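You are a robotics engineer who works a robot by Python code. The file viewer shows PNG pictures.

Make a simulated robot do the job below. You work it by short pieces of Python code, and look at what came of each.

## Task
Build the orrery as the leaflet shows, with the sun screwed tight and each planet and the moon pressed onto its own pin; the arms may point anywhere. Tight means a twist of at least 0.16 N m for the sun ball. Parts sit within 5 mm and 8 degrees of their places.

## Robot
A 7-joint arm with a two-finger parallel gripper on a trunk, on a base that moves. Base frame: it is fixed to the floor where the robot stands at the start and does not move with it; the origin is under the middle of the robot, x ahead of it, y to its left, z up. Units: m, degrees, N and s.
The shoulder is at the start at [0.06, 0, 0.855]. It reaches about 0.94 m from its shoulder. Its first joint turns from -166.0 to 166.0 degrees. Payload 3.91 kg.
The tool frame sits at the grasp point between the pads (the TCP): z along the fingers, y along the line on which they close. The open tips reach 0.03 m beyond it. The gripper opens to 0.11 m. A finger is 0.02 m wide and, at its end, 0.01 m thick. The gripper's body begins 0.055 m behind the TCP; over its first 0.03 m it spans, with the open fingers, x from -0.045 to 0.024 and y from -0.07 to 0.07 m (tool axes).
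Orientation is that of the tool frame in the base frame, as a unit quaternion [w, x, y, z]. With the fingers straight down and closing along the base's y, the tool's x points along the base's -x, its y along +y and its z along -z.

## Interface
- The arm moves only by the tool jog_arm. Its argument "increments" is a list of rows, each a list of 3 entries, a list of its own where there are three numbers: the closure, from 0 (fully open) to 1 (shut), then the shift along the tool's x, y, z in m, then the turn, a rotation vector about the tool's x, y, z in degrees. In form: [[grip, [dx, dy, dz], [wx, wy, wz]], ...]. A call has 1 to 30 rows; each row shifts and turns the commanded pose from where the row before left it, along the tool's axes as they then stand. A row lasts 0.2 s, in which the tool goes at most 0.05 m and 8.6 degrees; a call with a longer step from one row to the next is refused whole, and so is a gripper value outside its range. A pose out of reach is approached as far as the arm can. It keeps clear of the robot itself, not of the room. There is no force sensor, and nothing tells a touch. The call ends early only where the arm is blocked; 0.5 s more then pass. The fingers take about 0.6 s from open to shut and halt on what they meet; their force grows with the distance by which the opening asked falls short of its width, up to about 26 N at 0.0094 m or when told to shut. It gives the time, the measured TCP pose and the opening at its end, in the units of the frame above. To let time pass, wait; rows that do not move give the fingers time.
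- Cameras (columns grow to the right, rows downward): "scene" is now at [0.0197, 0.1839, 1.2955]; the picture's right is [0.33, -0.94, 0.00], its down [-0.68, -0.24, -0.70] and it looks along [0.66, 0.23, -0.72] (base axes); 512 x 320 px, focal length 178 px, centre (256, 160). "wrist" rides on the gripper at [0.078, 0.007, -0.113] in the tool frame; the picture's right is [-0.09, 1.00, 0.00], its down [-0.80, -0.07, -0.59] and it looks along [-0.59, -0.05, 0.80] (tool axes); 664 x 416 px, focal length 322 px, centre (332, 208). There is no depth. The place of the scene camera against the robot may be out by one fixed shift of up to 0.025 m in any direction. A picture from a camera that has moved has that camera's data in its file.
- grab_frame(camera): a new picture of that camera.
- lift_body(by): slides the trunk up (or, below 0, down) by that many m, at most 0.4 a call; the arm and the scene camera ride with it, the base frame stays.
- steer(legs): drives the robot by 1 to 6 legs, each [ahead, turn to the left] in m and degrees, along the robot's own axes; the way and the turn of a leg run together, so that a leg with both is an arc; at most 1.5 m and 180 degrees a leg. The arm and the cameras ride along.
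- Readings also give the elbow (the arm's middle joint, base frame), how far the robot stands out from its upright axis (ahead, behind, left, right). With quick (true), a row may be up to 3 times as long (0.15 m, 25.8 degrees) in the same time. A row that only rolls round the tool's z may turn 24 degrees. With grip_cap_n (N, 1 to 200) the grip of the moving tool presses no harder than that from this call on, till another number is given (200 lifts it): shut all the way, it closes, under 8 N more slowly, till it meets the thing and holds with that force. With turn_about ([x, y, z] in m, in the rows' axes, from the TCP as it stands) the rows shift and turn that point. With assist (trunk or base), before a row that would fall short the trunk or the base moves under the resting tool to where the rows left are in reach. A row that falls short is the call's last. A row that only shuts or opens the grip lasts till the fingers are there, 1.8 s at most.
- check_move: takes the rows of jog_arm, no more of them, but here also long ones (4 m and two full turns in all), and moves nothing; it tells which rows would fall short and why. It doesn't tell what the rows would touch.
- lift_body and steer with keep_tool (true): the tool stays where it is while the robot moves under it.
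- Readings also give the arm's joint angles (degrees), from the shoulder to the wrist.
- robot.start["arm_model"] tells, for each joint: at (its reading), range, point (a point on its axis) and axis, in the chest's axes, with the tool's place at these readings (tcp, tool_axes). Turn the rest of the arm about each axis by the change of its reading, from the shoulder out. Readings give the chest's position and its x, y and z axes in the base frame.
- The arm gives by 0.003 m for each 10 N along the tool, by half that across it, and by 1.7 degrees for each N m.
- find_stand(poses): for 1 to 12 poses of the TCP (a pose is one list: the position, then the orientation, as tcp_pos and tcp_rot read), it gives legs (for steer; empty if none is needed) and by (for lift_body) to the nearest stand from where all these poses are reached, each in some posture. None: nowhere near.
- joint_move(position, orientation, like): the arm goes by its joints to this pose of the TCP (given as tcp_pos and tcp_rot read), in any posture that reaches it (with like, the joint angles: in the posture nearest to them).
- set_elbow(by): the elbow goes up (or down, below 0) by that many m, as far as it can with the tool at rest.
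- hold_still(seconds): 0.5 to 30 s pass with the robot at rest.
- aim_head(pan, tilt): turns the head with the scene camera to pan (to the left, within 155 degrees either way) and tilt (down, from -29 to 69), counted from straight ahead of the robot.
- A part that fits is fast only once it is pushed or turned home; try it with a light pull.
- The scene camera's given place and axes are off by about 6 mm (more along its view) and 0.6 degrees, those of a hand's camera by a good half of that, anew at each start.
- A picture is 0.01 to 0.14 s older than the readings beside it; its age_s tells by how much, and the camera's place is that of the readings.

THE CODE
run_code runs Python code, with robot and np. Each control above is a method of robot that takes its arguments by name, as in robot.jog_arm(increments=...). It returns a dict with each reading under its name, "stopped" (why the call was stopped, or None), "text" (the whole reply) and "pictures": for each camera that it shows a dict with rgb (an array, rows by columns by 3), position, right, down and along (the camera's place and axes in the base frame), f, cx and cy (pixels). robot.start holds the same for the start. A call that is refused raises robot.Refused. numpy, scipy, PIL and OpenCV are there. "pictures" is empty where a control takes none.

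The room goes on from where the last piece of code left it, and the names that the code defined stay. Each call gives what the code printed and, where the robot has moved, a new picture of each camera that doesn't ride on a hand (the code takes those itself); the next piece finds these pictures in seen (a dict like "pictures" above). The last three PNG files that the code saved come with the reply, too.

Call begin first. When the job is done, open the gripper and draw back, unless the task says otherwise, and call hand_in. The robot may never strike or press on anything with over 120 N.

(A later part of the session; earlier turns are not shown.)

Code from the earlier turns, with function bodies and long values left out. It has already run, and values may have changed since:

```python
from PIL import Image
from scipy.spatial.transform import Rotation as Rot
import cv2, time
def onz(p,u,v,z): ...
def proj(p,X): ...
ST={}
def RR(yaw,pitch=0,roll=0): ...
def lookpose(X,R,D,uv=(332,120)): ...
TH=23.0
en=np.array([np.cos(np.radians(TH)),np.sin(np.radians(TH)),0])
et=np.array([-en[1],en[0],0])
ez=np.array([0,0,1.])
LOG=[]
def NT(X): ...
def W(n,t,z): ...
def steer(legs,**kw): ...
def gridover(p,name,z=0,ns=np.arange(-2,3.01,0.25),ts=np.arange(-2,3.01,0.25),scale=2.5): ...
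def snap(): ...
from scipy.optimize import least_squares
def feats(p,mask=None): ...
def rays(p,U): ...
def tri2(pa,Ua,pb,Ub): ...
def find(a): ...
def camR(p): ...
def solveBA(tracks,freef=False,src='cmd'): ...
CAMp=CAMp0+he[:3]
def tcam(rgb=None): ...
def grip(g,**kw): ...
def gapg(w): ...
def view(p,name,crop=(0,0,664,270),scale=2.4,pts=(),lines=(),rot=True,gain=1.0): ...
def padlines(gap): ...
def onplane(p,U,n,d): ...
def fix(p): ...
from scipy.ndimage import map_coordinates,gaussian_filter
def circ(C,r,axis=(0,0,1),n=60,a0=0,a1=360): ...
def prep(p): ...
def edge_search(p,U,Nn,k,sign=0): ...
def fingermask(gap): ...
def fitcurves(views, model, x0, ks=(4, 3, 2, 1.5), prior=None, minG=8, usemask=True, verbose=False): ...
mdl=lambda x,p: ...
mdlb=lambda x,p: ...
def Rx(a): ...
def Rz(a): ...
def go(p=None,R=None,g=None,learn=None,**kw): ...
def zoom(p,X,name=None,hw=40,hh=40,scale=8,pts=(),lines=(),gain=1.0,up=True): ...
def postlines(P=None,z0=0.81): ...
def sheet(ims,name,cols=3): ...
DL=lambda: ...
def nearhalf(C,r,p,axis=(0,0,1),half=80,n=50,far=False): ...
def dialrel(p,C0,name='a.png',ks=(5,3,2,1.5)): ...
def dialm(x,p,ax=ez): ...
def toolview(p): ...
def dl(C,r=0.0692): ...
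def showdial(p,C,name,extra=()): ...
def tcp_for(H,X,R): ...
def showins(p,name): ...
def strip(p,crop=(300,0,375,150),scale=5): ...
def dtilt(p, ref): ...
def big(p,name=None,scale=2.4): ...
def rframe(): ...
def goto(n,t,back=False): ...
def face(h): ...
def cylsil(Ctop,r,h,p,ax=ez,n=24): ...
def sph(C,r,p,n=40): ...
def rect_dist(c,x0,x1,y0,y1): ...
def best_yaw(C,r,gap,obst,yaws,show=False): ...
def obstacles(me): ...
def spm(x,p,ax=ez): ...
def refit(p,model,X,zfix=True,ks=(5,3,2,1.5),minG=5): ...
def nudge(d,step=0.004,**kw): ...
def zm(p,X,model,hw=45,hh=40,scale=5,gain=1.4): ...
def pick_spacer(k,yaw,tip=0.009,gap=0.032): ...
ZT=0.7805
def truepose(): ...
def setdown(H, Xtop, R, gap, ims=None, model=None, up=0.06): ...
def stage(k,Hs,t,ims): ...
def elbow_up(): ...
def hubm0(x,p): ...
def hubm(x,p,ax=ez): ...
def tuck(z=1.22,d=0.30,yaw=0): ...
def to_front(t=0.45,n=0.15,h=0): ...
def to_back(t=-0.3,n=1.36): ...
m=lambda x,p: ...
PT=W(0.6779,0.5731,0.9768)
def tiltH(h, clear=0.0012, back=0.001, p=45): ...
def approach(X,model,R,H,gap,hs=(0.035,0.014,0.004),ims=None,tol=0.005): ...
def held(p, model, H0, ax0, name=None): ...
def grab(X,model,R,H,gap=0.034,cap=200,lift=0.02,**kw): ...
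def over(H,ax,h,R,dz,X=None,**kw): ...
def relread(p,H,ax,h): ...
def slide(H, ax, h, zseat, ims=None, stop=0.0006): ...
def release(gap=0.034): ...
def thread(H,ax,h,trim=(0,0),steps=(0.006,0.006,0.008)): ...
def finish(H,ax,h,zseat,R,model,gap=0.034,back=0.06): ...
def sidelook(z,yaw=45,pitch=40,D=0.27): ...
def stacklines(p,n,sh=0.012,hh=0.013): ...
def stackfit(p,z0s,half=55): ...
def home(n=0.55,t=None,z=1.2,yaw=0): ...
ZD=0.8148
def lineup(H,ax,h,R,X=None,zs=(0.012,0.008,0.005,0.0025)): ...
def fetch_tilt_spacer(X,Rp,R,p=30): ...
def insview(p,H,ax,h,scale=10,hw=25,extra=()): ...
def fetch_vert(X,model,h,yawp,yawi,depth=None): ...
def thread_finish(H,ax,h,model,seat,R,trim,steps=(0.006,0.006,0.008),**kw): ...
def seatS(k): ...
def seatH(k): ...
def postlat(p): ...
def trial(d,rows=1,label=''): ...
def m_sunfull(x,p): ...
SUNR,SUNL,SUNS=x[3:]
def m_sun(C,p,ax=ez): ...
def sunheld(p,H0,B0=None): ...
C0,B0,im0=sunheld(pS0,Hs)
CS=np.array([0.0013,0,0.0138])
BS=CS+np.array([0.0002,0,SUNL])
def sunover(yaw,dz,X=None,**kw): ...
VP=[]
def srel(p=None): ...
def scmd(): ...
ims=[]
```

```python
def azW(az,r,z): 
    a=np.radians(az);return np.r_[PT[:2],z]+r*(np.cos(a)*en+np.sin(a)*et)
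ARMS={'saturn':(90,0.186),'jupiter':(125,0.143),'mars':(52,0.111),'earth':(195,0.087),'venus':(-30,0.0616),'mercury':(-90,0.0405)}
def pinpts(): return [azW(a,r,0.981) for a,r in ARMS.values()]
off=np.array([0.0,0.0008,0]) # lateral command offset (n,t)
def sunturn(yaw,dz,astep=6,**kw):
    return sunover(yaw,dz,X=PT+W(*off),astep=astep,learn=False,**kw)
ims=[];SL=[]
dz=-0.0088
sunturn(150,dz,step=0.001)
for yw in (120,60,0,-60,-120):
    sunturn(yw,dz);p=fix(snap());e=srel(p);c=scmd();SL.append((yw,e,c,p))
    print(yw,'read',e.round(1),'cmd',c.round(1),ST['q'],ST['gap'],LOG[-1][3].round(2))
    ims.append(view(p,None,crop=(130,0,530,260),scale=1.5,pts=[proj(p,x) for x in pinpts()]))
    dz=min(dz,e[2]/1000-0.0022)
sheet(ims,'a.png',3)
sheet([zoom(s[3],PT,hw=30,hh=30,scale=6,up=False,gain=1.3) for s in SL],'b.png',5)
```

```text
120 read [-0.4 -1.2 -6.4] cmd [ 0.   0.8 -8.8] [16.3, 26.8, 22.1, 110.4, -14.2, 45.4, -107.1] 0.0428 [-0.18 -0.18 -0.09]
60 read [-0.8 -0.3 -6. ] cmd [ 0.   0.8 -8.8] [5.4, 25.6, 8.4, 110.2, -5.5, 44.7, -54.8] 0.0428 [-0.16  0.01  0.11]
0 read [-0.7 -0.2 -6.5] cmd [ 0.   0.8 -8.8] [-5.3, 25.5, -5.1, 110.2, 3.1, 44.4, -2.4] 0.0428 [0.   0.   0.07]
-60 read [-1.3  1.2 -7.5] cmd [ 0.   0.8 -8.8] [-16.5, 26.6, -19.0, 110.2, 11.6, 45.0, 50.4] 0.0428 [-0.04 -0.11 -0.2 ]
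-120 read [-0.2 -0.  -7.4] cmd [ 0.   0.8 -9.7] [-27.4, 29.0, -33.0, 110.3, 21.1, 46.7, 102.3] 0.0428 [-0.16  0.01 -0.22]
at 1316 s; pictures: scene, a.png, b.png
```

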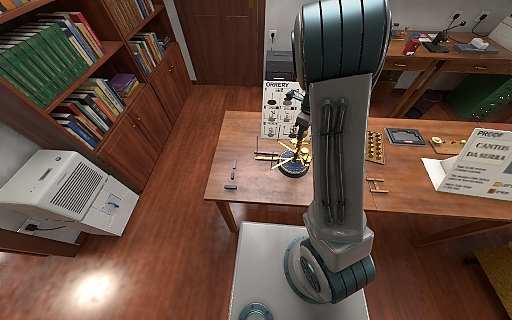

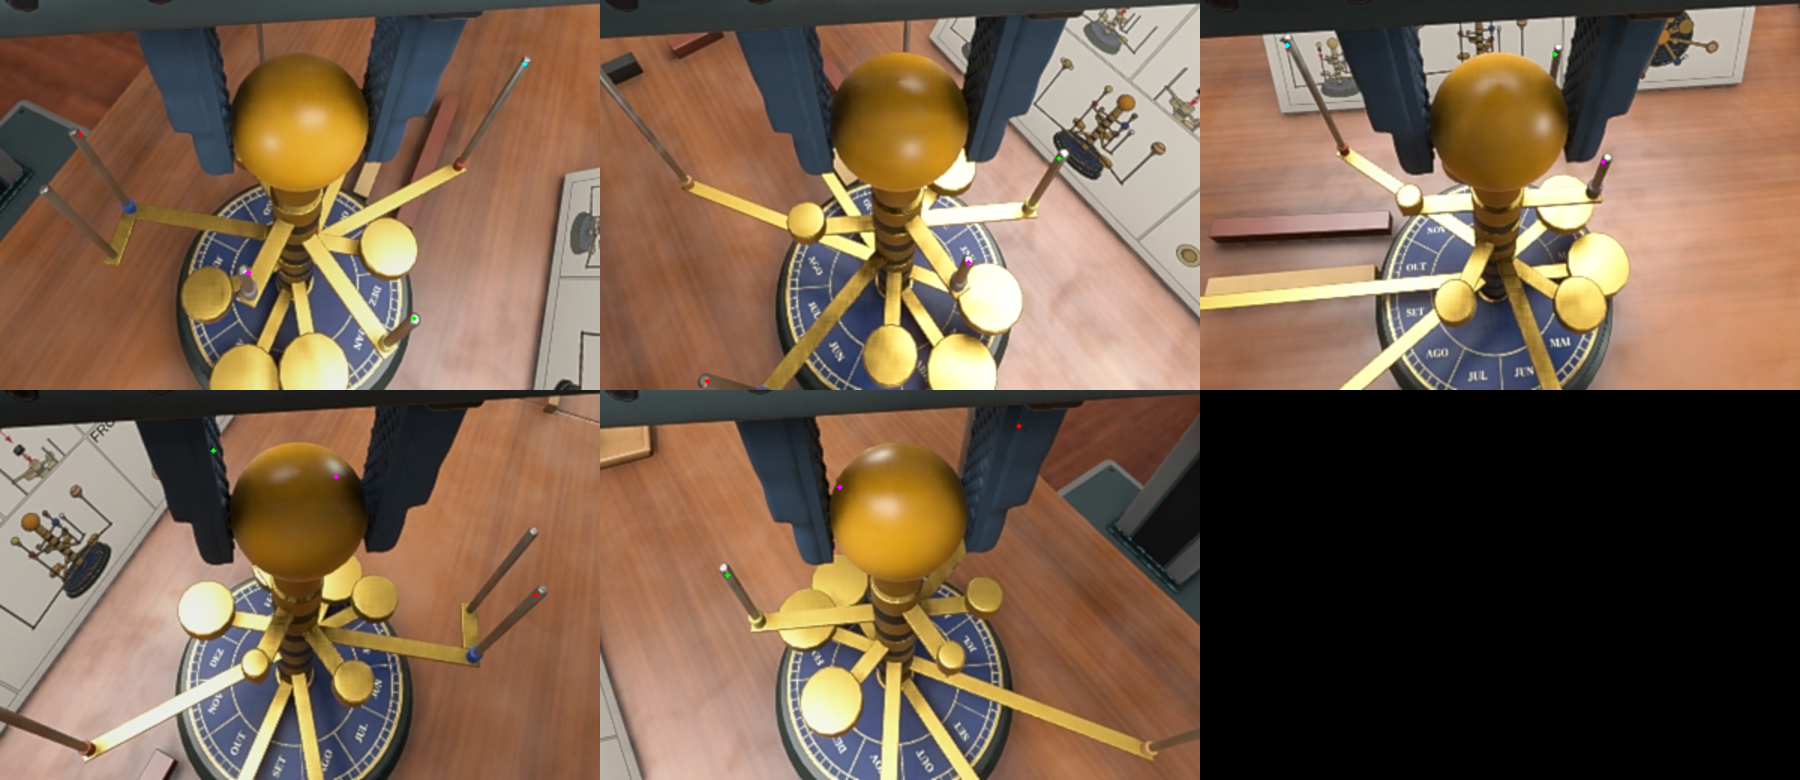

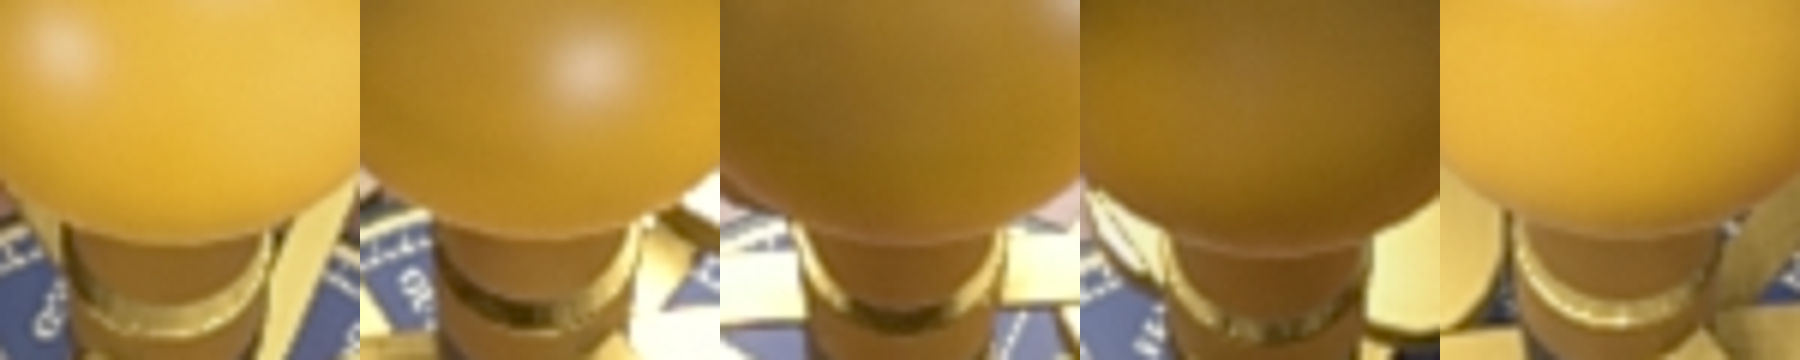

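```python
sunturn(-185,dz);p=fix(snap());e=srel(p);print('read',e.round(1),'cmd',scmd().round(1),ST['q'])
ims=[zoom(p,PT,hw=30,hh=30,scale=7,up=False,gain=1.3)]
for z in (-0.008,-0.0068,-0.0056):
    sunturn(-185,z,step=0.001);p=fix(snap());e=srel(p);print('read',e.round(1),'cmd',scmd().round(1));ims.append(zoom(p,PT,hw=30,hh=30,scale=7,up=False,gain=1.3))
sunturn(-185,-0.0085,step=0.001);p=fix(snap());e=srel(p);print('read',e.round(1),'cmd',scmd().round(1))
sheet(ims,'a.png',4)
```

```text
read [ 1.4 -1.4 -7.4] cmd [ 0.   0.8 -9.7] [-39.4, 34.2, -49.7, 110.8, 33.8, 50.3, 156.4]
read [ 1.5 -1.5 -7.4] cmd [ 0.   0.8 -8. ]
read [ 1.4 -1.4 -7.4] cmd [ 0.   0.8 -6.8]
read [ 1.5 -1.5 -7.4] cmd [ 0.   0.8 -5.6]
read [ 1.4 -1.4 -7.4] cmd [ 0.   0.8 -8.5]
at 1321 s; pictures: scene, a.png
```

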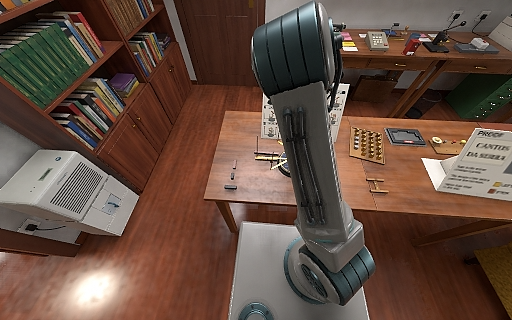

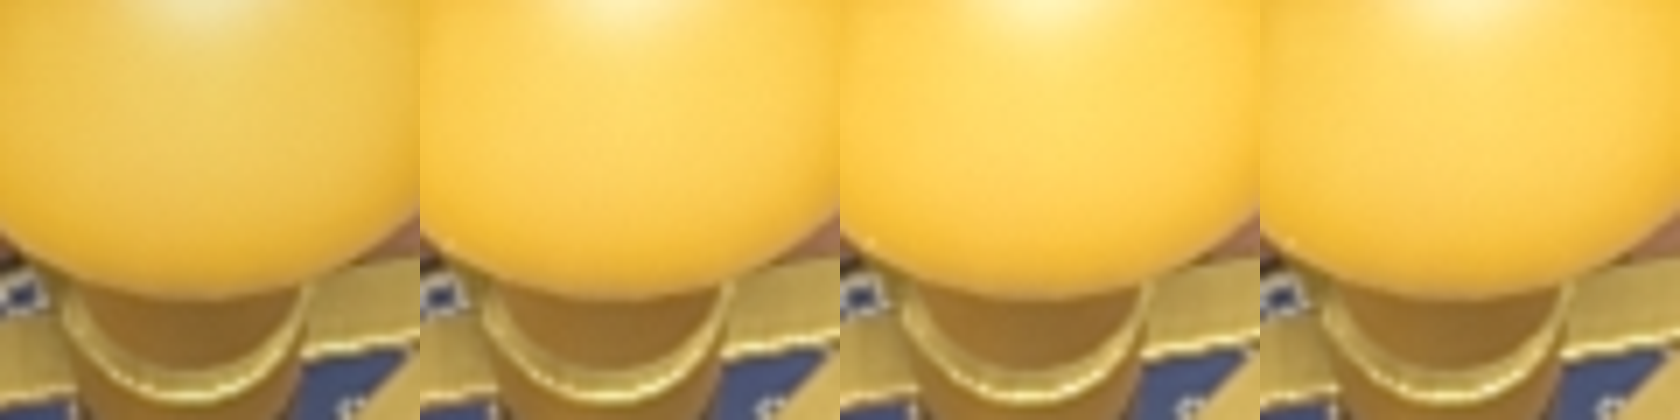

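```python
from scipy.ndimage import gaussian_filter, binary_dilation
AZ=np.arange(0,360,0.5);RRs=np.arange(0.040,0.074,0.0008)
def polar(p):
    a=np.radians(AZ)[None,:];r=RRs[:,None]
    X=np.r_[PT[:2],ZD]+(r*np.cos(a))[...,None]*en+(r*np.sin(a))[...,None]*et
    U=proj(p,X);im=p['rgb'].astype(float)
    V=np.stack([map_coordinates(im[...,c],[U[...,1]-0.5,U[...,0]-0.5],order=1,mode='constant',cval=-1) for c in range(3)],-1)
    Vs=gaussian_filter(V,(1,2,0),mode=('nearest','wrap','nearest'))
    bad=(V[...,0]<0)|(Vs[...,0]-Vs[...,2]>22)|(U[...,1]>225)
    m=~binary_dilation(bad,iterations=2)
    B=np.log(V[...,1].clip(10));w=m.astype(float)
    lp=gaussian_filter(B*w,(0.01,10),mode=('nearest','wrap'))/(gaussian_filter(w,(0.01,10),mode=('nearest','wrap'))+1e-6)
    return (B-lp)*m,m
PV=[polar(p) for p in VP+[s[3] for s in SL]]
Tm=sum(m.astype(float) for f,m in PV);TPL=sum(f for f,m in PV)/np.maximum(Tm,1)
def dialrot(p):
    f,m=polar(p);sh=np.arange(-56,57)
    c=np.array([(np.roll(f,-s,1)*TPL).sum()/np.sqrt((f**2).sum()*((TPL*np.roll(m,-s,1))**2).sum()+1e-9) for s in sh])
    j=int(np.clip(c.argmax(),1,len(c)-2));d=0.5*(c[j-1]-c[j+1])/(c[j-1]-2*c[j]+c[j+1])
    return round((sh[j]+d)*0.5,2),round(c[j],2)
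print([dialrot(p) for p in VP+[s[3] for s in SL]],dialrot(p))
Image.fromarray(np.clip(128+200*np.vstack([TPL]+[f for f,m in PV[:6]]),0,255).astype(np.uint8)).resize((1440,7*43*2)).save('a.png')
```

```text
[(np.float64(0.06), np.float64(0.65)), (np.float64(-0.24), np.float64(0.81)), (np.float64(0.09), np.float64(0.78)), (np.float64(0.13), np.float64(0.81)), (np.float64(0.06), np.float64(0.82)), (np.float64(-0.35), np.float64(0.72)), (np.float64(-0.13), np.float64(0.81)), (np.float64(0.03), np.float64(0.77)), (np.float64(0.41), np.float64(0.72))] (np.float64(0.11), np.float64(0.45))
at 1321 s; pictures: a.png
```

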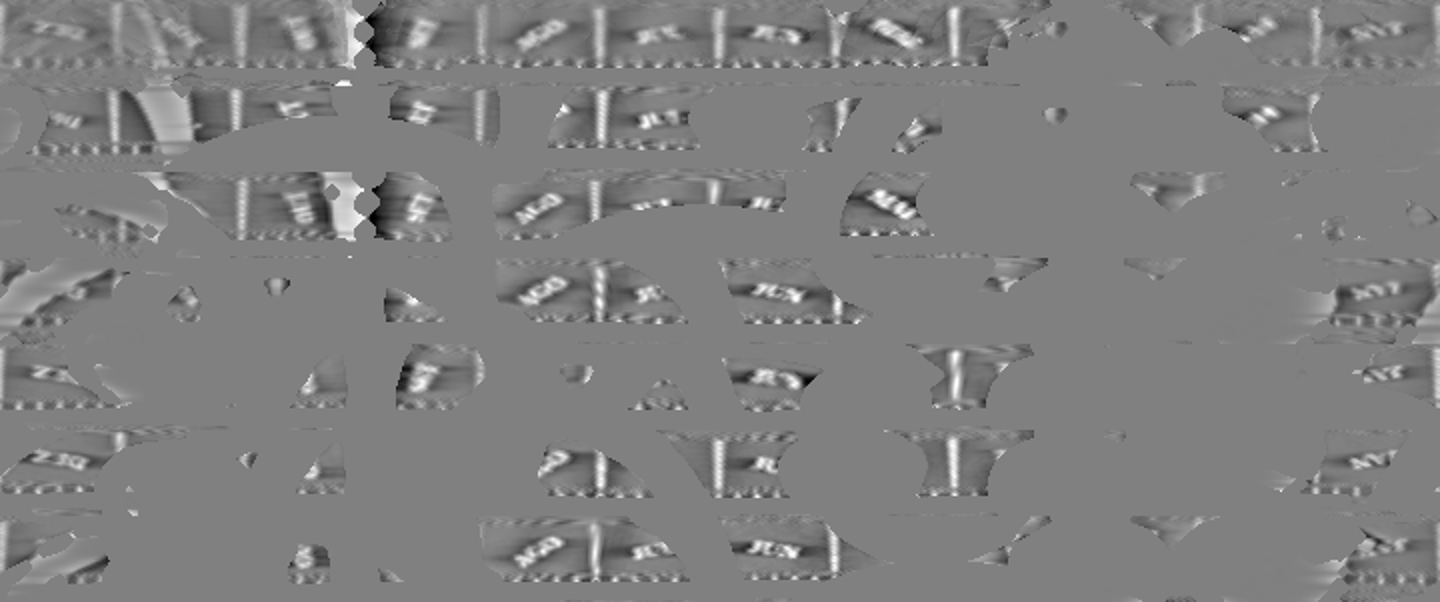

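```python
def sunsee(p,X0=None):
    X0=PT+ez*(SUNL-0.008) if X0 is None else X0
    return fitcurves([p],lambda x,q:[(sph(x,SUNR,q,n=80),0)],X0,ks=(5,3,2,1.2),minG=5)
CS=np.array([0.0,0,0.0138]);BS=CS+np.array([0,0,SUNL])
def rewind(z,yaw_from,yaw_to=170,cap=14):
    release(0.060)
    global off
    off=np.array([0.,0.0004,0])
    for y in np.linspace(yaw_from,yaw_to,4)[1:]: sunturn(y,z,astep=16)
    for it in range(2):
        e=srel()
        if np.hypot(*e[:2])>0.7: off=off-0.6*np.r_[e[:2],0]/1000;sunturn(yaw_to,z,step=0.001)
    p=fix(snap());print('open: read',srel(p).round(1),'sun seen',(NT(sunsee(p)-PT)*1000-[0,0,SUNL*1000]).round(1),'dial',dialrot(p),ST['q'])
    grip(1.0,grip_cap_n=cap)
    p=fix(snap());print('shut: read',srel(p).round(1),'gap',ST['gap'],'dial',dialrot(p))
    off=np.array([0.,0.0004,0])
    return p
ROWS=[]
def stroke(y0,y1,z,dy=20,pitch=0.001,push=0.0012):
    d0=None;ps=[]
    for yw in np.arange(y0-dy,y1-0.1,-dy):
        zz=z-push-pitch*(y0-yw)/360
        sunturn(yw,zz,astep=7);p=fix(snap());e=srel(p);d=dialrot(p);ps.append(p)
        ea=np.degrees(Rot.from_matrix(p['R']@ST['cR'].T).as_rotvec())[2]
        ROWS.append((yw,zz,e,d,ea,p))
        print(int(yw),'read',e.round(1),'cmdz',round(zz*1000,1),'dial',float(d[0]),float(d[1]),'lag',round(ea,2),ST['gap'])
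        if abs(d[0]-DIAL0)>2 or ea>0.7: print('STOP');break
    return yw,ps
DIAL0=0
p=rewind(-0.008,-185)
yw,ps=stroke(170,-170,-0.008)
sheet([zoom(q,PT,hw=30,hh=30,scale=6,up=False,gain=1.3) for q in ps[::4]],'a.png',5)
```

```text
open: read [ 0.1  0.5 -8.3] sun seen [ 0.2 -0.5 -9. ] dial (np.float64(0.18), np.float64(0.64)) [25.4, 29.2, 33.8, 110.3, -21.8, 47.0, -150.6]
shut: read [-0.1 -0.7 -8.6] gap 0.0427 dial (np.float64(0.16), np.float64(0.65))
150 read [ 0.  -0.8 -8.7] cmdz -9.3 dial 0.26 0.6 lag -0.15 0.0427
130 read [-0.1 -0.4 -8.6] cmdz -9.3 dial 0.14 0.69 lag -0.05 0.0427
110 read [ 0.  -0.2 -8.6] cmdz -9.4 dial -0.0 0.74 lag 0.03 0.0427
90 read [-0.1 -0.3 -8.9] cmdz -9.4 dial -0.05 0.75 lag -0.22 0.0427
70 read [-0.9 -0.5 -8.7] cmdz -9.5 dial 0.13 0.73 lag -0.2 0.0427
50 read [-0.1 -0.4 -8.9] cmdz -9.5 dial -0.18 0.61 lag -0.23 0.0427
30 read [ 0.1 -0.2 -8.9] cmdz -9.6 dial -0.32 0.77 lag -0.26 0.0427
10 read [-0.1 -0.  -9.2] cmdz -9.6 dial -0.31 0.79 lag -0.26 0.0427
-10 read [ 0.4 -0.8 -8.8] cmdz -9.7 dial -0.25 0.59 lag -0.26 0.0427
-30 read [ 0.1 -0.1 -9.1] cmdz -9.8 dial -0.15 0.73 lag -0.23 0.0427
-50 read [ 1.  -0.2 -8.7] cmdz -9.8 dial -0.57 0.55 lag -0.32 0.0427
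-70 read [ 0.6 -0.8 -8.7] cmdz -9.9 dial -0.26 0.47 lag -0.19 0.0427
-90 read [ 1.1 -0.1 -8.6] cmdz -9.9 dial -0.81 0.54 lag -0.39 0.0427
-110 read [-0.  -0.8 -8.5] cmdz -10.0 dial 0.54 0.57 lag -0.08 0.0427
-130 read [ 0.7 -0.3 -8.9] cmdz -10.0 dial -0.15 0.61 lag -0.21 0.0427
-150 read [ 0.7 -0.7 -9.1] cmdz -10.1 dial -0.17 0.47 lag -0.37 0.0427
-170 read [ 0.2 -0.5 -8.7] cmdz -10.1 dial 0.17 0.66 lag -0.26 0.0427
at 1346 s; pictures: scene, a.png
```

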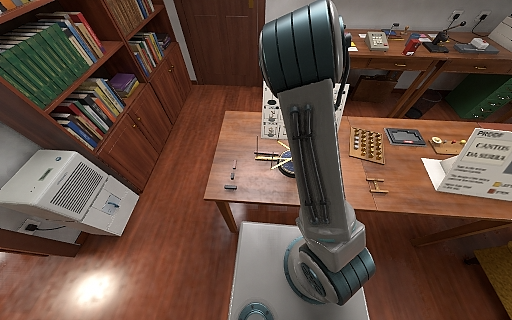

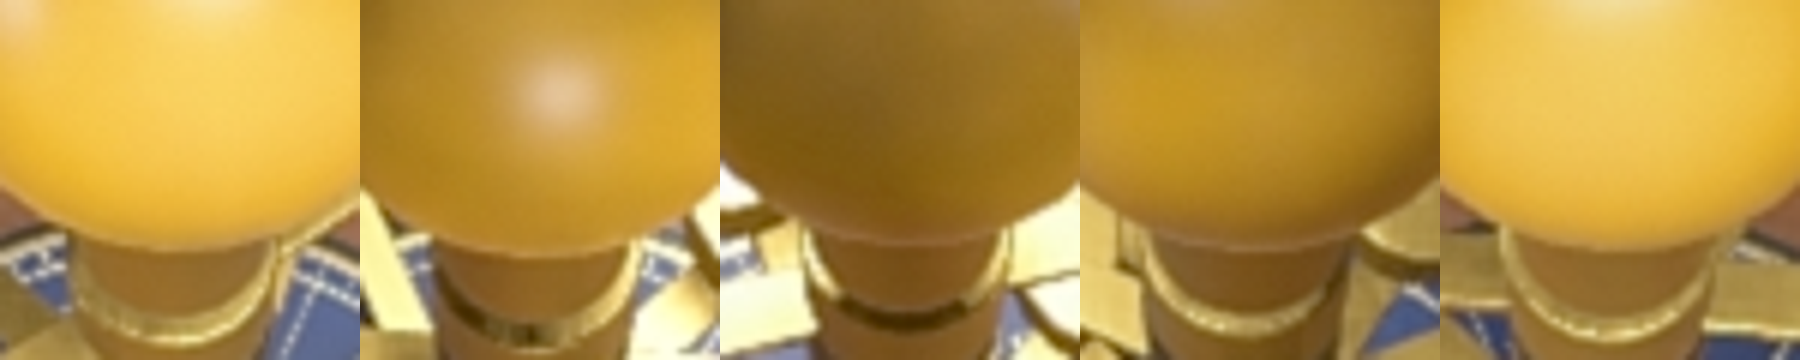

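```python
release(0.064)
sunturn(-170,0.06,step=0.012)
sunturn(-85,0.06,astep=16);sunturn(0,0.06,astep=16)
def sunside(name='a.png'):
    R=RR(TH+0,52);P=lookpose(np.r_[PT[:2],0.975],R,0.21,uv=(332,150));print(NT(P))
    go(np.r_[P[:2],1.09],RR(TH,25),g=0.0,step=0.03)
    return R,P
R=RR(TH,50);P=lookpose(np.r_[PT[:2],0.975],R,0.235,uv=(332,150));print(NT(P),NT(P+R@CAMp),NT(P+R@[0,0,0.03]))
print(ST['q'])
```

```text
[0.5894 0.5757 1.0184] [0.4501 0.5846 1.0316] [0.6124 0.5757 0.9991]
[-12.3, 19.8, -13.6, 106.5, 5.7, 54.1, -4.4]
at 1353 s; pictures: scene
```

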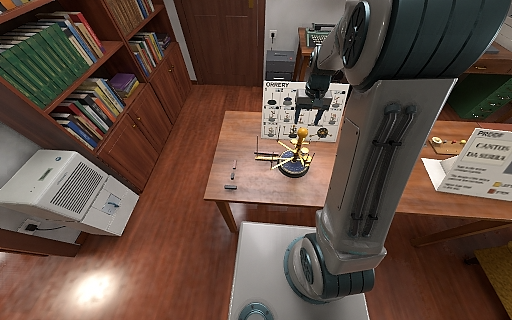

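```python
def sunside(yaw=70,pitch=42):
    R=RR(TH+yaw,pitch);P=lookpose(np.r_[PT[:2],0.972],R,0.245,uv=(332,112))
    tip=P+R@[0,0,0.03];assert tip[2]>1.003,tip
    go(np.r_[P[:2],1.10],R,g=0.0,step=0.03);go(P,R,step=0.015);p=fix(snap());print(NT(P),NT(tip),ST['q'])
    return p
pA=sunside()
view(pA,'b.png')
hub=np.r_[PT[:2],0.9645]
Cs=sunsee(pA);print(NT(Cs-PT)*1000-[0,0,SUNL*1000])
zoom(pA,hub+ez*0.012,'a.png',hw=35,hh=35,scale=12,up=False,gain=1.2);
```

```text
[0.6499 0.4989 1.0557] [0.6567 0.5177 1.0334] [28.5, 24.7, 2.5, 117.1, 50.9, 57.0, -132.8]
[-1.8561 -2.5018 -8.9479]
at 1357 s; pictures: scene, b.png, a.png
```

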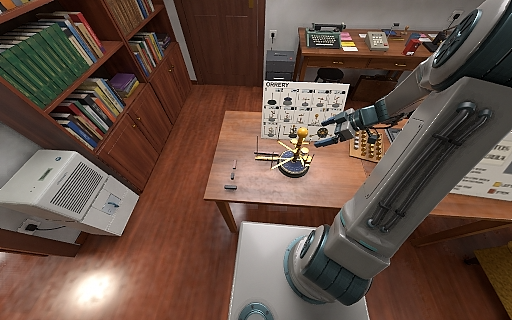

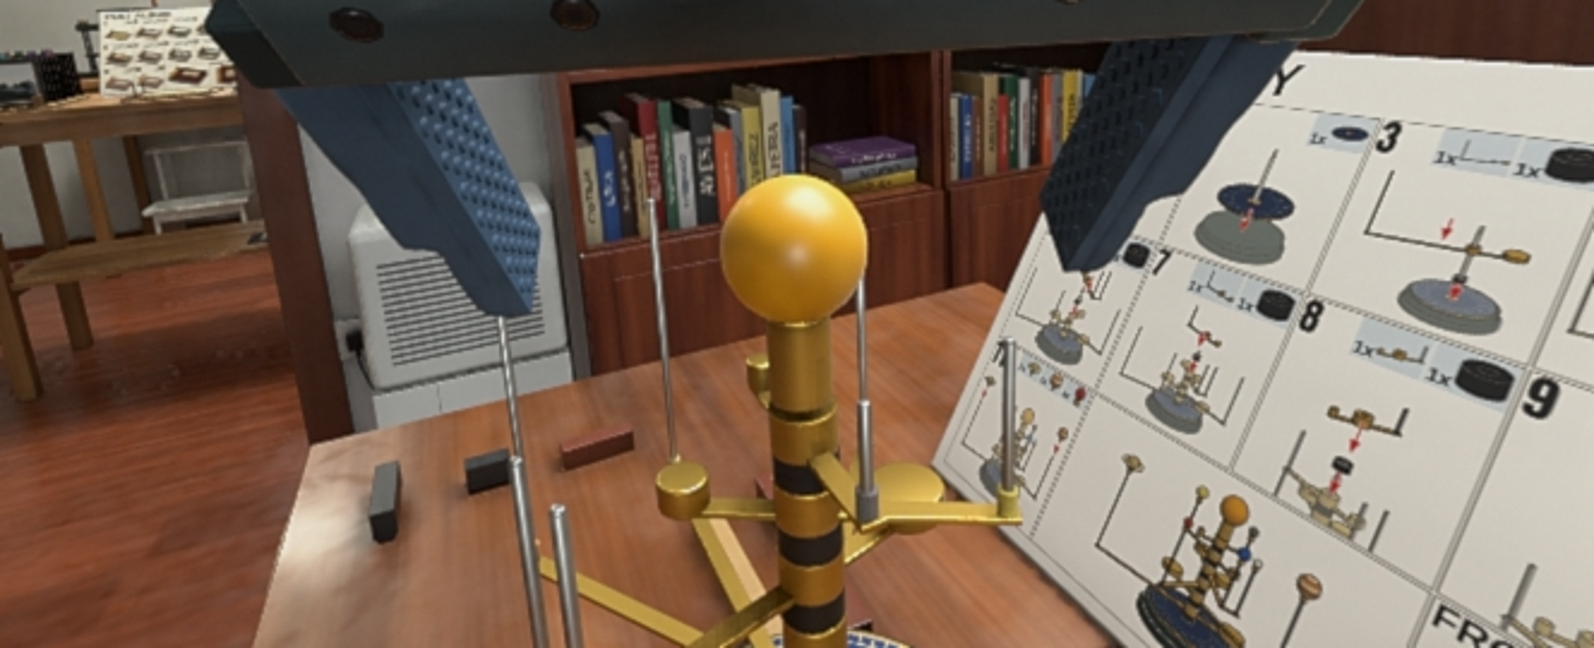

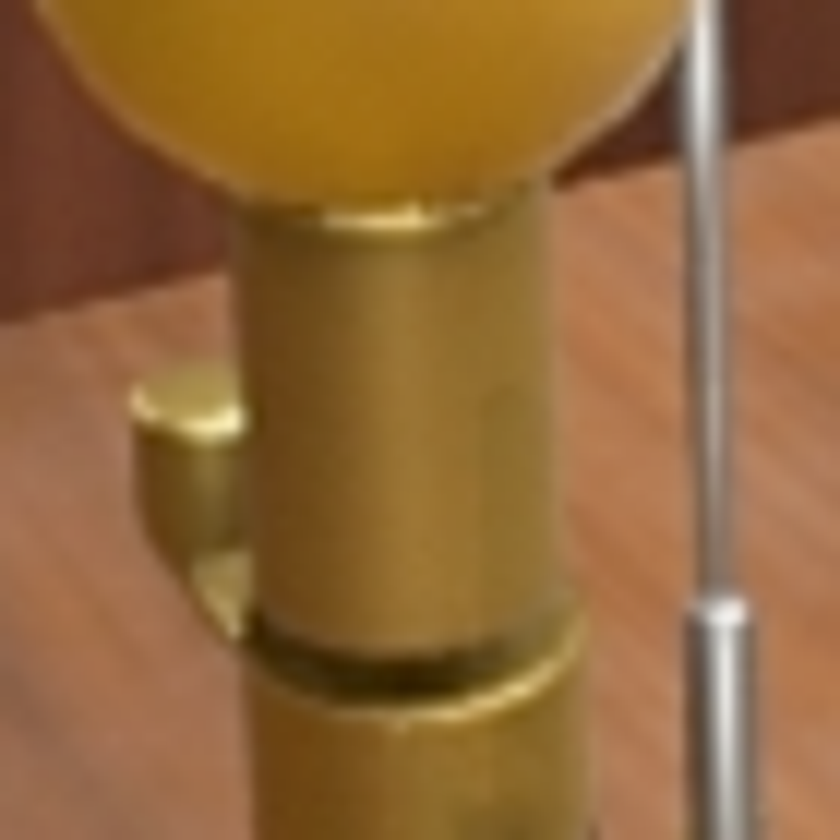

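```python
def regrip(z,yaw_to=170,cap=14):
    global off
    off=np.array([0.,0.0004,0])
    go(ST['cp']+ez*0.05,step=0.02)
    sunturn(70,0.07,g=gapg(0.062),astep=8);elbow_up();sunturn(yaw_to,0.07,astep=14)
    sunturn(yaw_to,z+0.012,step=0.012);sunturn(yaw_to,z,step=0.003)
    for it in range(2):
        e=srel()
        if np.hypot(*e[:2])>0.7: off=off-0.6*np.r_[e[:2],0]/1000;sunturn(yaw_to,z,step=0.001)
    p=fix(snap());print('open: read',srel(p).round(1),'sun seen',(NT(sunsee(p)-PT)*1000-[0,0,SUNL*1000]).round(1),'dial',dialrot(p),ST['q'])
    grip(1.0,grip_cap_n=cap)
    p=fix(snap());print('shut: read',srel(p).round(1),'gap',ST['gap'],'dial',dialrot(p))
    off=np.array([0.,0.0004,0])
    return p
def leave(yw):
    release(0.064);sunturn(yw,0.06,step=0.012)
    for y in np.linspace(yw,70,4)[1:]: sunturn(y,0.06,astep=16)
regrip(-0.009,cap=20)
yw,ps=stroke(170,-170,-0.009,push=0.0018)
leave(yw);pB=sunside()
print(NT(sunsee(pB)-PT)*1000-[0,0,SUNL*1000])
sheet([zoom(q,hub+ez*0.008,hw=28,hh=28,scale=12,up=False,gain=1.2) for q in (pA,pB)],'a.png',2)
```

```text
open: read [ 0.3  0.2 -7.7] sun seen [ 0.1 -0.3 -9.3] dial (np.float64(0.2), np.float64(0.71)) [9.5, 25.9, 13.3, 110.4, -8.2, 44.5, -162.4]
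shut: read [ 0.3 -0.7 -7.2] gap 0.042 dial (np.float64(0.16), np.float64(0.67))
150 read [-0.3 -0.2 -7.3] cmdz -10.9 dial 0.05 0.7 lag 0.21 0.042
130 read [-0.  -0.2 -7.9] cmdz -10.9 dial -0.05 0.74 lag 0.5 0.042
110 read [ 0.5  0.6 -7.8] cmdz -11.0 dial -0.82 0.47 lag 0.21 0.042
90 read [ 0.1  1.  -7.5] cmdz -11.0 dial -1.12 0.47 lag 0.26 0.042
70 read [ 0.2  0.2 -8.1] cmdz -11.1 dial -0.41 0.69 lag 0.12 0.042
50 read [ 0.2  0.9 -8.1] cmdz -11.1 dial -1.17 0.59 lag 0.02 0.042
30 read [-0.3  0.6 -8.4] cmdz -11.2 dial -0.67 0.74 lag 0.07 0.042
10 read [ 0.3  0.3 -8.5] cmdz -11.2 dial -0.78 0.67 lag 0.02 0.042
-10 read [ 0.6  0.7 -8.1] cmdz -11.3 dial -0.94 0.68 lag 0.15 0.042
-30 read [ 0.5  1.  -8.5] cmdz -11.4 dial -0.62 0.68 lag 0.22 0.042
-50 read [ 0.2  0.5 -7.9] cmdz -11.4 dial -0.3 0.67 lag 0.31 0.042
-70 read [ 0.5  0.8 -8.2] cmdz -11.5 dial -0.11 0.69 lag 0.4 0.042
-90 read [ 0.9  0.3 -7.9] cmdz -11.5 dial -0.41 0.62 lag 0.3 0.042
-110 read [-0.   0.1 -7.9] cmdz -11.6 dial 0.18 0.77 lag 0.02 0.042
-130 read [ 0.  -0.3 -8.3] cmdz -11.6 dial 0.15 0.65 lag 0.4 0.042
-150 read [ 0.2 -0.  -8.9] cmdz -11.7 dial 0.27 0.68 lag 0.34 0.042
-170 read [ 0.  -0.3 -8.6] cmdz -11.7 dial 0.08 0.66 lag -0.04 0.042
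[0.6499 0.4989 1.0557] [0.6567 0.5177 1.0334] [17.5, 25.2, -10.6, 117.1, 55.6, 61.1, -136.7]
[-0.93   -2.4125 -9.4893]
at 1393 s; pictures: scene, a.png
```

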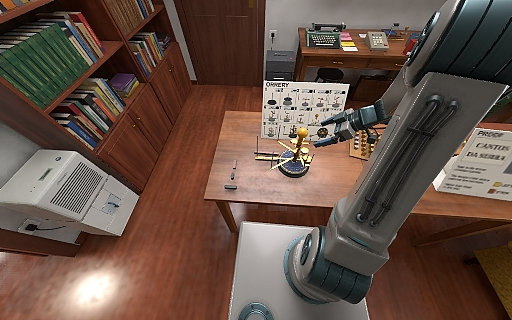

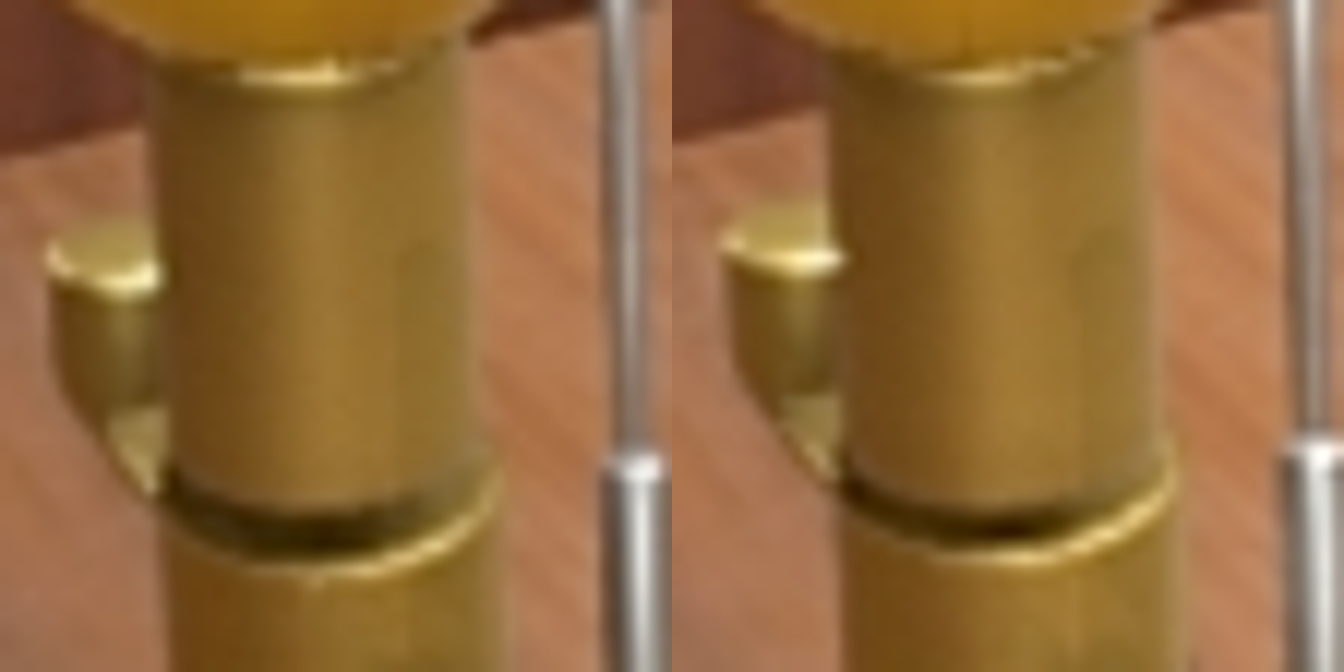

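```python
def lagof(p): return np.degrees(Rot.from_matrix(p['R']@ST['cR'].T).as_rotvec())[2]
def stroke(y0,y1,z,dy=20,pitch=0.001,push=0.0012,lag0=0,lim=0.75):
    ps=[];stop=False
    for yw in np.arange(y0-dy,y1-0.1,-dy):
        zz=z-push-pitch*(y0-yw)/360
        sunturn(yw,zz,astep=7);p=fix(snap());e=srel(p);d=dialrot(p);ps.append(p)
        ea=lagof(p)-lag0
        ROWS.append((yw,zz,e,d,ea,p))
        print(int(yw),'read',e.round(1),'cmdz',round(zz*1000,1),'dial',float(d[0]),float(d[1]),'lag',round(ea,2),ST['gap'])
        if abs(d[0]-DIAL0)>2.2 or ea>lim: print('STOP');stop=True;break
    return yw,ps,stop
p=regrip(-0.010,cap=14);l0=lagof(p);print('lag0',l0)
yw,ps,stop=stroke(170,-170,-0.010,push=0.001,lag0=l0)
if not stop:
    p=rewind(-0.011,yw,cap=14);print('lag',lagof(p)-l0)
    yw,ps,stop=stroke(170,-170,-0.011,push=0.001,lag0=l0)
sheet([zoom(q,PT,hw=30,hh=30,scale=6,up=False,gain=1.3) for q in ps[::-4][::-1]],'a.png',5)
```

```text
open: read [-0.2 -0.4 -9.5] sun seen [ -0.1  -0.9 -10.2] dial (np.float64(0.16), np.float64(0.56)) [3.4, 25.8, 5.9, 110.4, -3.9, 44.1, -166.2]
shut: read [  0.1  -0.2 -10.3] gap 0.0426 dial (np.float64(0.17), np.float64(0.72))
lag0 0.0631979364825731
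150 read [ -0.5  -0.2 -10.3] cmdz -11.1 dial 0.02 0.72 lag 0.25 0.0426
130 read [ -0.1  -0.1 -10.4] cmdz -11.1 dial -0.19 0.66 lag -0.0 0.0423
110 read [ -0.4  -0.5 -10.7] cmdz -11.2 dial 0.26 0.75 lag -0.15 0.0423
90 read [ -0.1  -0.2 -10.6] cmdz -11.2 dial -0.25 0.67 lag -0.15 0.0423
70 read [  0.1  -0.5 -10.3] cmdz -11.3 dial 0.04 0.63 lag -0.01 0.0423
50 read [ -0.   -0.1 -10.8] cmdz -11.3 dial -0.4 0.66 lag 0.16 0.0423
30 read [ -0.3  -0.1 -10.6] cmdz -11.4 dial -0.3 0.77 lag 0.02 0.0423
10 read [ -0.1   0.6 -10.2] cmdz -11.4 dial -0.86 0.7 lag -0.16 0.0423
-10 read [  0.1   0.7 -10.3] cmdz -11.5 dial -0.76 0.7 lag 0.05 0.0423
-30 read [  0.9   0.2 -10.2] cmdz -11.6 dial -0.89 0.57 lag -0.11 0.0423
-50 read [  1.3   0.4 -10. ] cmdz -11.6 dial -0.66 0.52 lag 0.08 0.0423
-70 read [  0.8   0.5 -10. ] cmdz -11.7 dial -0.34 0.61 lag -0.15 0.0423
-90 read [  0.9   0.9 -10.4] cmdz -11.7 dial -0.7 0.61 lag -0.26 0.0423
-110 read [  1.   -0.5 -10.8] cmdz -11.8 dial -0.38 0.6 lag -0.29 0.0423
-130 read [  0.7  -0.  -10.6] cmdz -11.8 dial -0.19 0.62 lag -0.22 0.0423
-150 read [  0.8   0.3 -11.2] cmdz -11.9 dial 0.28 0.62 lag -0.14 0.0423
-170 read [  0.4  -0.2 -10.5] cmdz -11.9 dial 0.11 0.7 lag -0.25 0.0423
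open: read [  0.4  -0.4 -10.6] sun seen [ -0.2  -0.6 -11.5] dial (np.float64(0.08), np.float64(0.68)) [4.3, 26.0, 6.8, 110.1, -4.3, 44.3, -166.1]
shut: read [  0.6  -0.4 -10.8] gap 0.0428 dial (np.float64(0.04), np.float64(0.69))
lag 0.11036608452580382
150 read [  0.4   0.2 -10.8] cmdz -12.1 dial -0.1 0.57 lag -0.06 0.0429
130 read [  0.   -1.2 -11.2] cmdz -12.1 dial -0.15 0.74 lag -0.0 0.0429
110 read [ -0.2  -0.7 -10.8] cmdz -12.2 dial -0.08 0.73 lag 0.13 0.0429
90 read [ -0.1  -0.1 -10.2] cmdz -12.2 dial -0.62 0.56 lag 0.23 0.0428
70 read [ -0.6  -0.5 -11.2] cmdz -12.3 dial -0.07 0.74 lag -0.04 0.042
50 read [  0.3   0.3 -10.6] cmdz -12.3 dial -1.01 0.58 lag 0.52 0.0426
30 read [  0.8   0.4 -10.7] cmdz -12.4 dial -0.61 0.68 lag 0.21 0.0422
10 read [  1.    0.3 -10.6] cmdz -12.4 dial -0.63 0.62 lag 0.38 0.043
-10 read [  2.1  -0.2 -12.4] cmdz -12.5 dial -1.09 0.55 lag -0.44 0.0417
-30 read [  1.3  -1.  -11.9] cmdz -12.6 dial 0.11 0.71 lag 0.2 0.0432
-50 read [  1.5  -1.5 -10.9] cmdz -12.6 dial -0.08 0.5 lag 0.3 0.0414
-70 read [  0.1  -0.5 -11.2] cmdz -12.7 dial 0.04 0.78 lag 0.23 0.0431
-90 read [  0.1  -0.9 -11.3] cmdz -12.7 dial -0.03 0.74 lag 0.31 0.0422
-110 read [  1.1   0.3 -10.6] cmdz -12.8 dial -0.24 0.59 lag -0.03 0.0425
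-130 read [ -0.3   0.2 -11.1] cmdz -12.8 dial 0.07 0.68 lag 0.45 0.0424
-150 read [ -0.4   0.4 -10.8] cmdz -12.9 dial 0.18 0.64 lag -0.03 0.0422
-170 read [ -0.5   0.2 -10.6] cmdz -12.9 dial 0.14 0.52 lag 0.12 0.043
at 1448 s; pictures: scene, a.png
```

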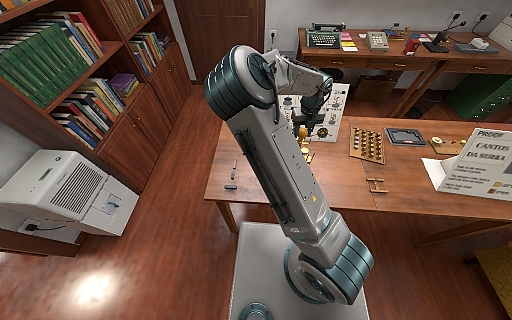

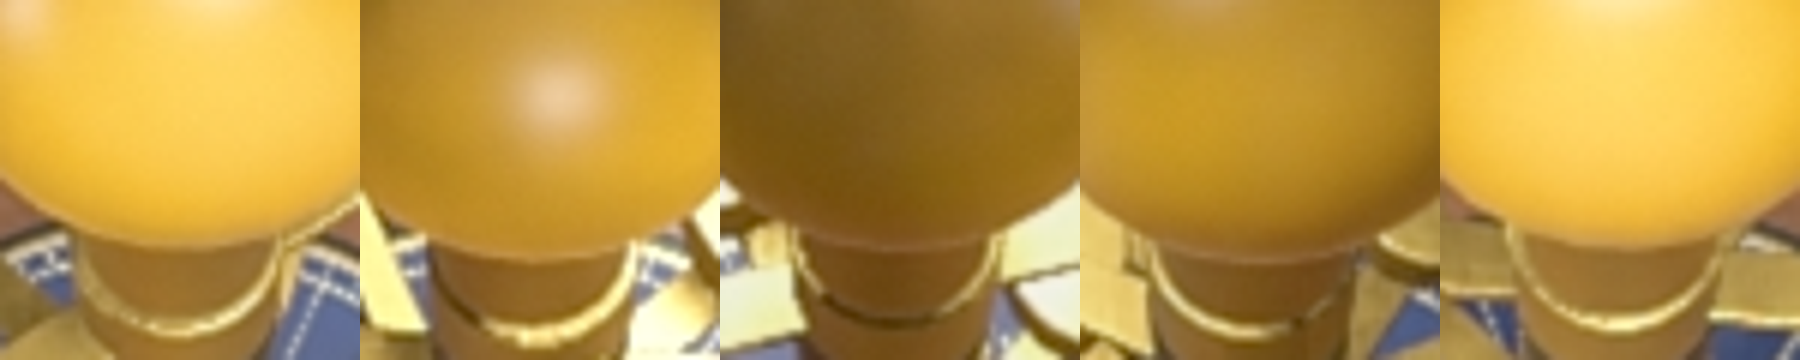

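```python
def relrot(pa,pb):
    ga=cv2.cvtColor(pa['rgb'],cv2.COLOR_RGB2GRAY);gb=cv2.cvtColor(pb['rgb'],cv2.COLOR_RGB2GRAY)
    def hp(g):
        g=np.log(g.astype(np.float32)+8);g=cv2.GaussianBlur(g,(0,0),0.9)-cv2.GaussianBlur(g,(0,0),6);return np.clip(128+250*g,0,255).astype(np.uint8)
    ga,gb=hp(ga),hp(gb)
    m=cv2.erode(fingermask(0.043)&fingermask(0.055)&fingermask(0.066),np.ones((25,25),np.uint8));m[120:,250:420]=0
    U=cv2.goodFeaturesToTrack(ga,400,0.01,6,mask=m)
    V,st,er=cv2.calcOpticalFlowPyrLK(ga,gb,U,None,winSize=(17,17),maxLevel=3)
    U=U[st[:,0]>0,0]+0.5;V=V[st[:,0]>0,0]+0.5
    X=[]
    for u in U:
        x=onz(pa,u[0],u[1],ZT);nt=NT(x)
        if not(0.47<nt[0]<1.085 and -0.567<nt[1]<0.99): x=onz(pa,u[0],u[1],0.0)
        elif np.linalg.norm(x[:2]-PT[:2])<0.11: x=onz(pa,u[0],u[1],ZD)
        X.append(x)
    X=np.array(X);c=PT+ez*0.04
    def res(x):
        Rm=Rot.from_rotvec(np.radians(x[:3])).as_matrix()
        return np.r_[(proj(pa,(X-c-x[3:]/1000)@Rm+c)-V).ravel(),x[:2]*1.0,x[3:]*0.2]
    s=least_squares(res,np.zeros(6),loss='cauchy',f_scale=0.2)
    return s.x,np.median(abs(s.fun)),len(U)
pa=fix(snap());qa=list(ST['q'])
release(0.058);pb=fix(snap())
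print(relrot(pa,pb),lagof(pa),lagof(pb),qa,ST['q'])
view(pb,'a.png')
```

```text
(array([-0.0282,  0.0177, -0.1509,  0.3802, -0.46  , -0.2334]), np.float64(0.08124999515965214), 246) 0.1829199928756397 -0.018943659251029088 [-50.7, 48.1, -70.1, 110.5, 52.5, 61.8, 126.7] [-50.6, 48.2, -70.1, 110.4, 52.5, 61.8, 126.8]
at 1449 s; pictures: scene, a.png
```

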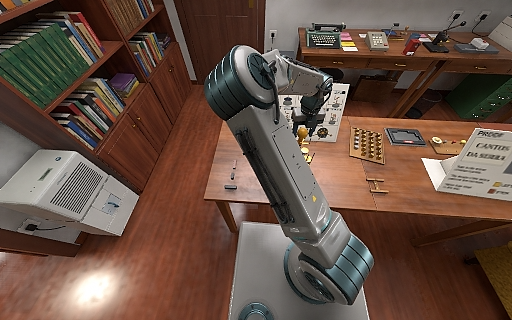

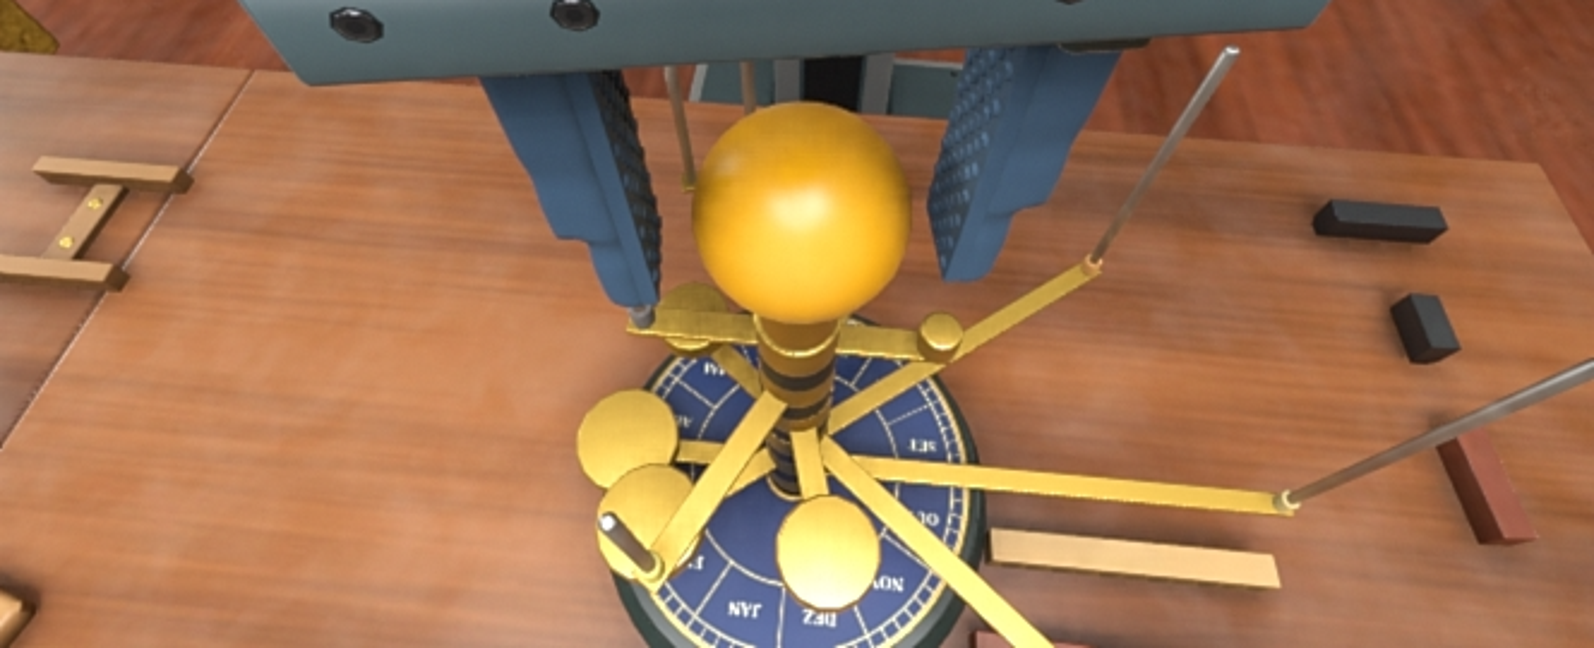

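```python
sunturn(-170,0.06,step=0.012);elbow_up()
for y in (-90,-10,70): sunturn(y,0.06,astep=16)
elbow_up()
pC=sunside()
print(NT(sunsee(pC)-PT)*1000-[0,0,SUNL*1000])
sheet([zoom(q,hub+ez*0.008,hw=24,hh=28,scale=12,up=False,gain=1.2) for q in (pA,pB,pC)],'a.png',3)
```

```text
[0.6499 0.4989 1.0557] [0.6567 0.5177 1.0334] [54.5, 29.1, 34.6, 116.9, 36.0, 47.9, -120.3]
[  0.0284  -2.9405 -10.5168]
at 1462 s; pictures: scene, a.png
```

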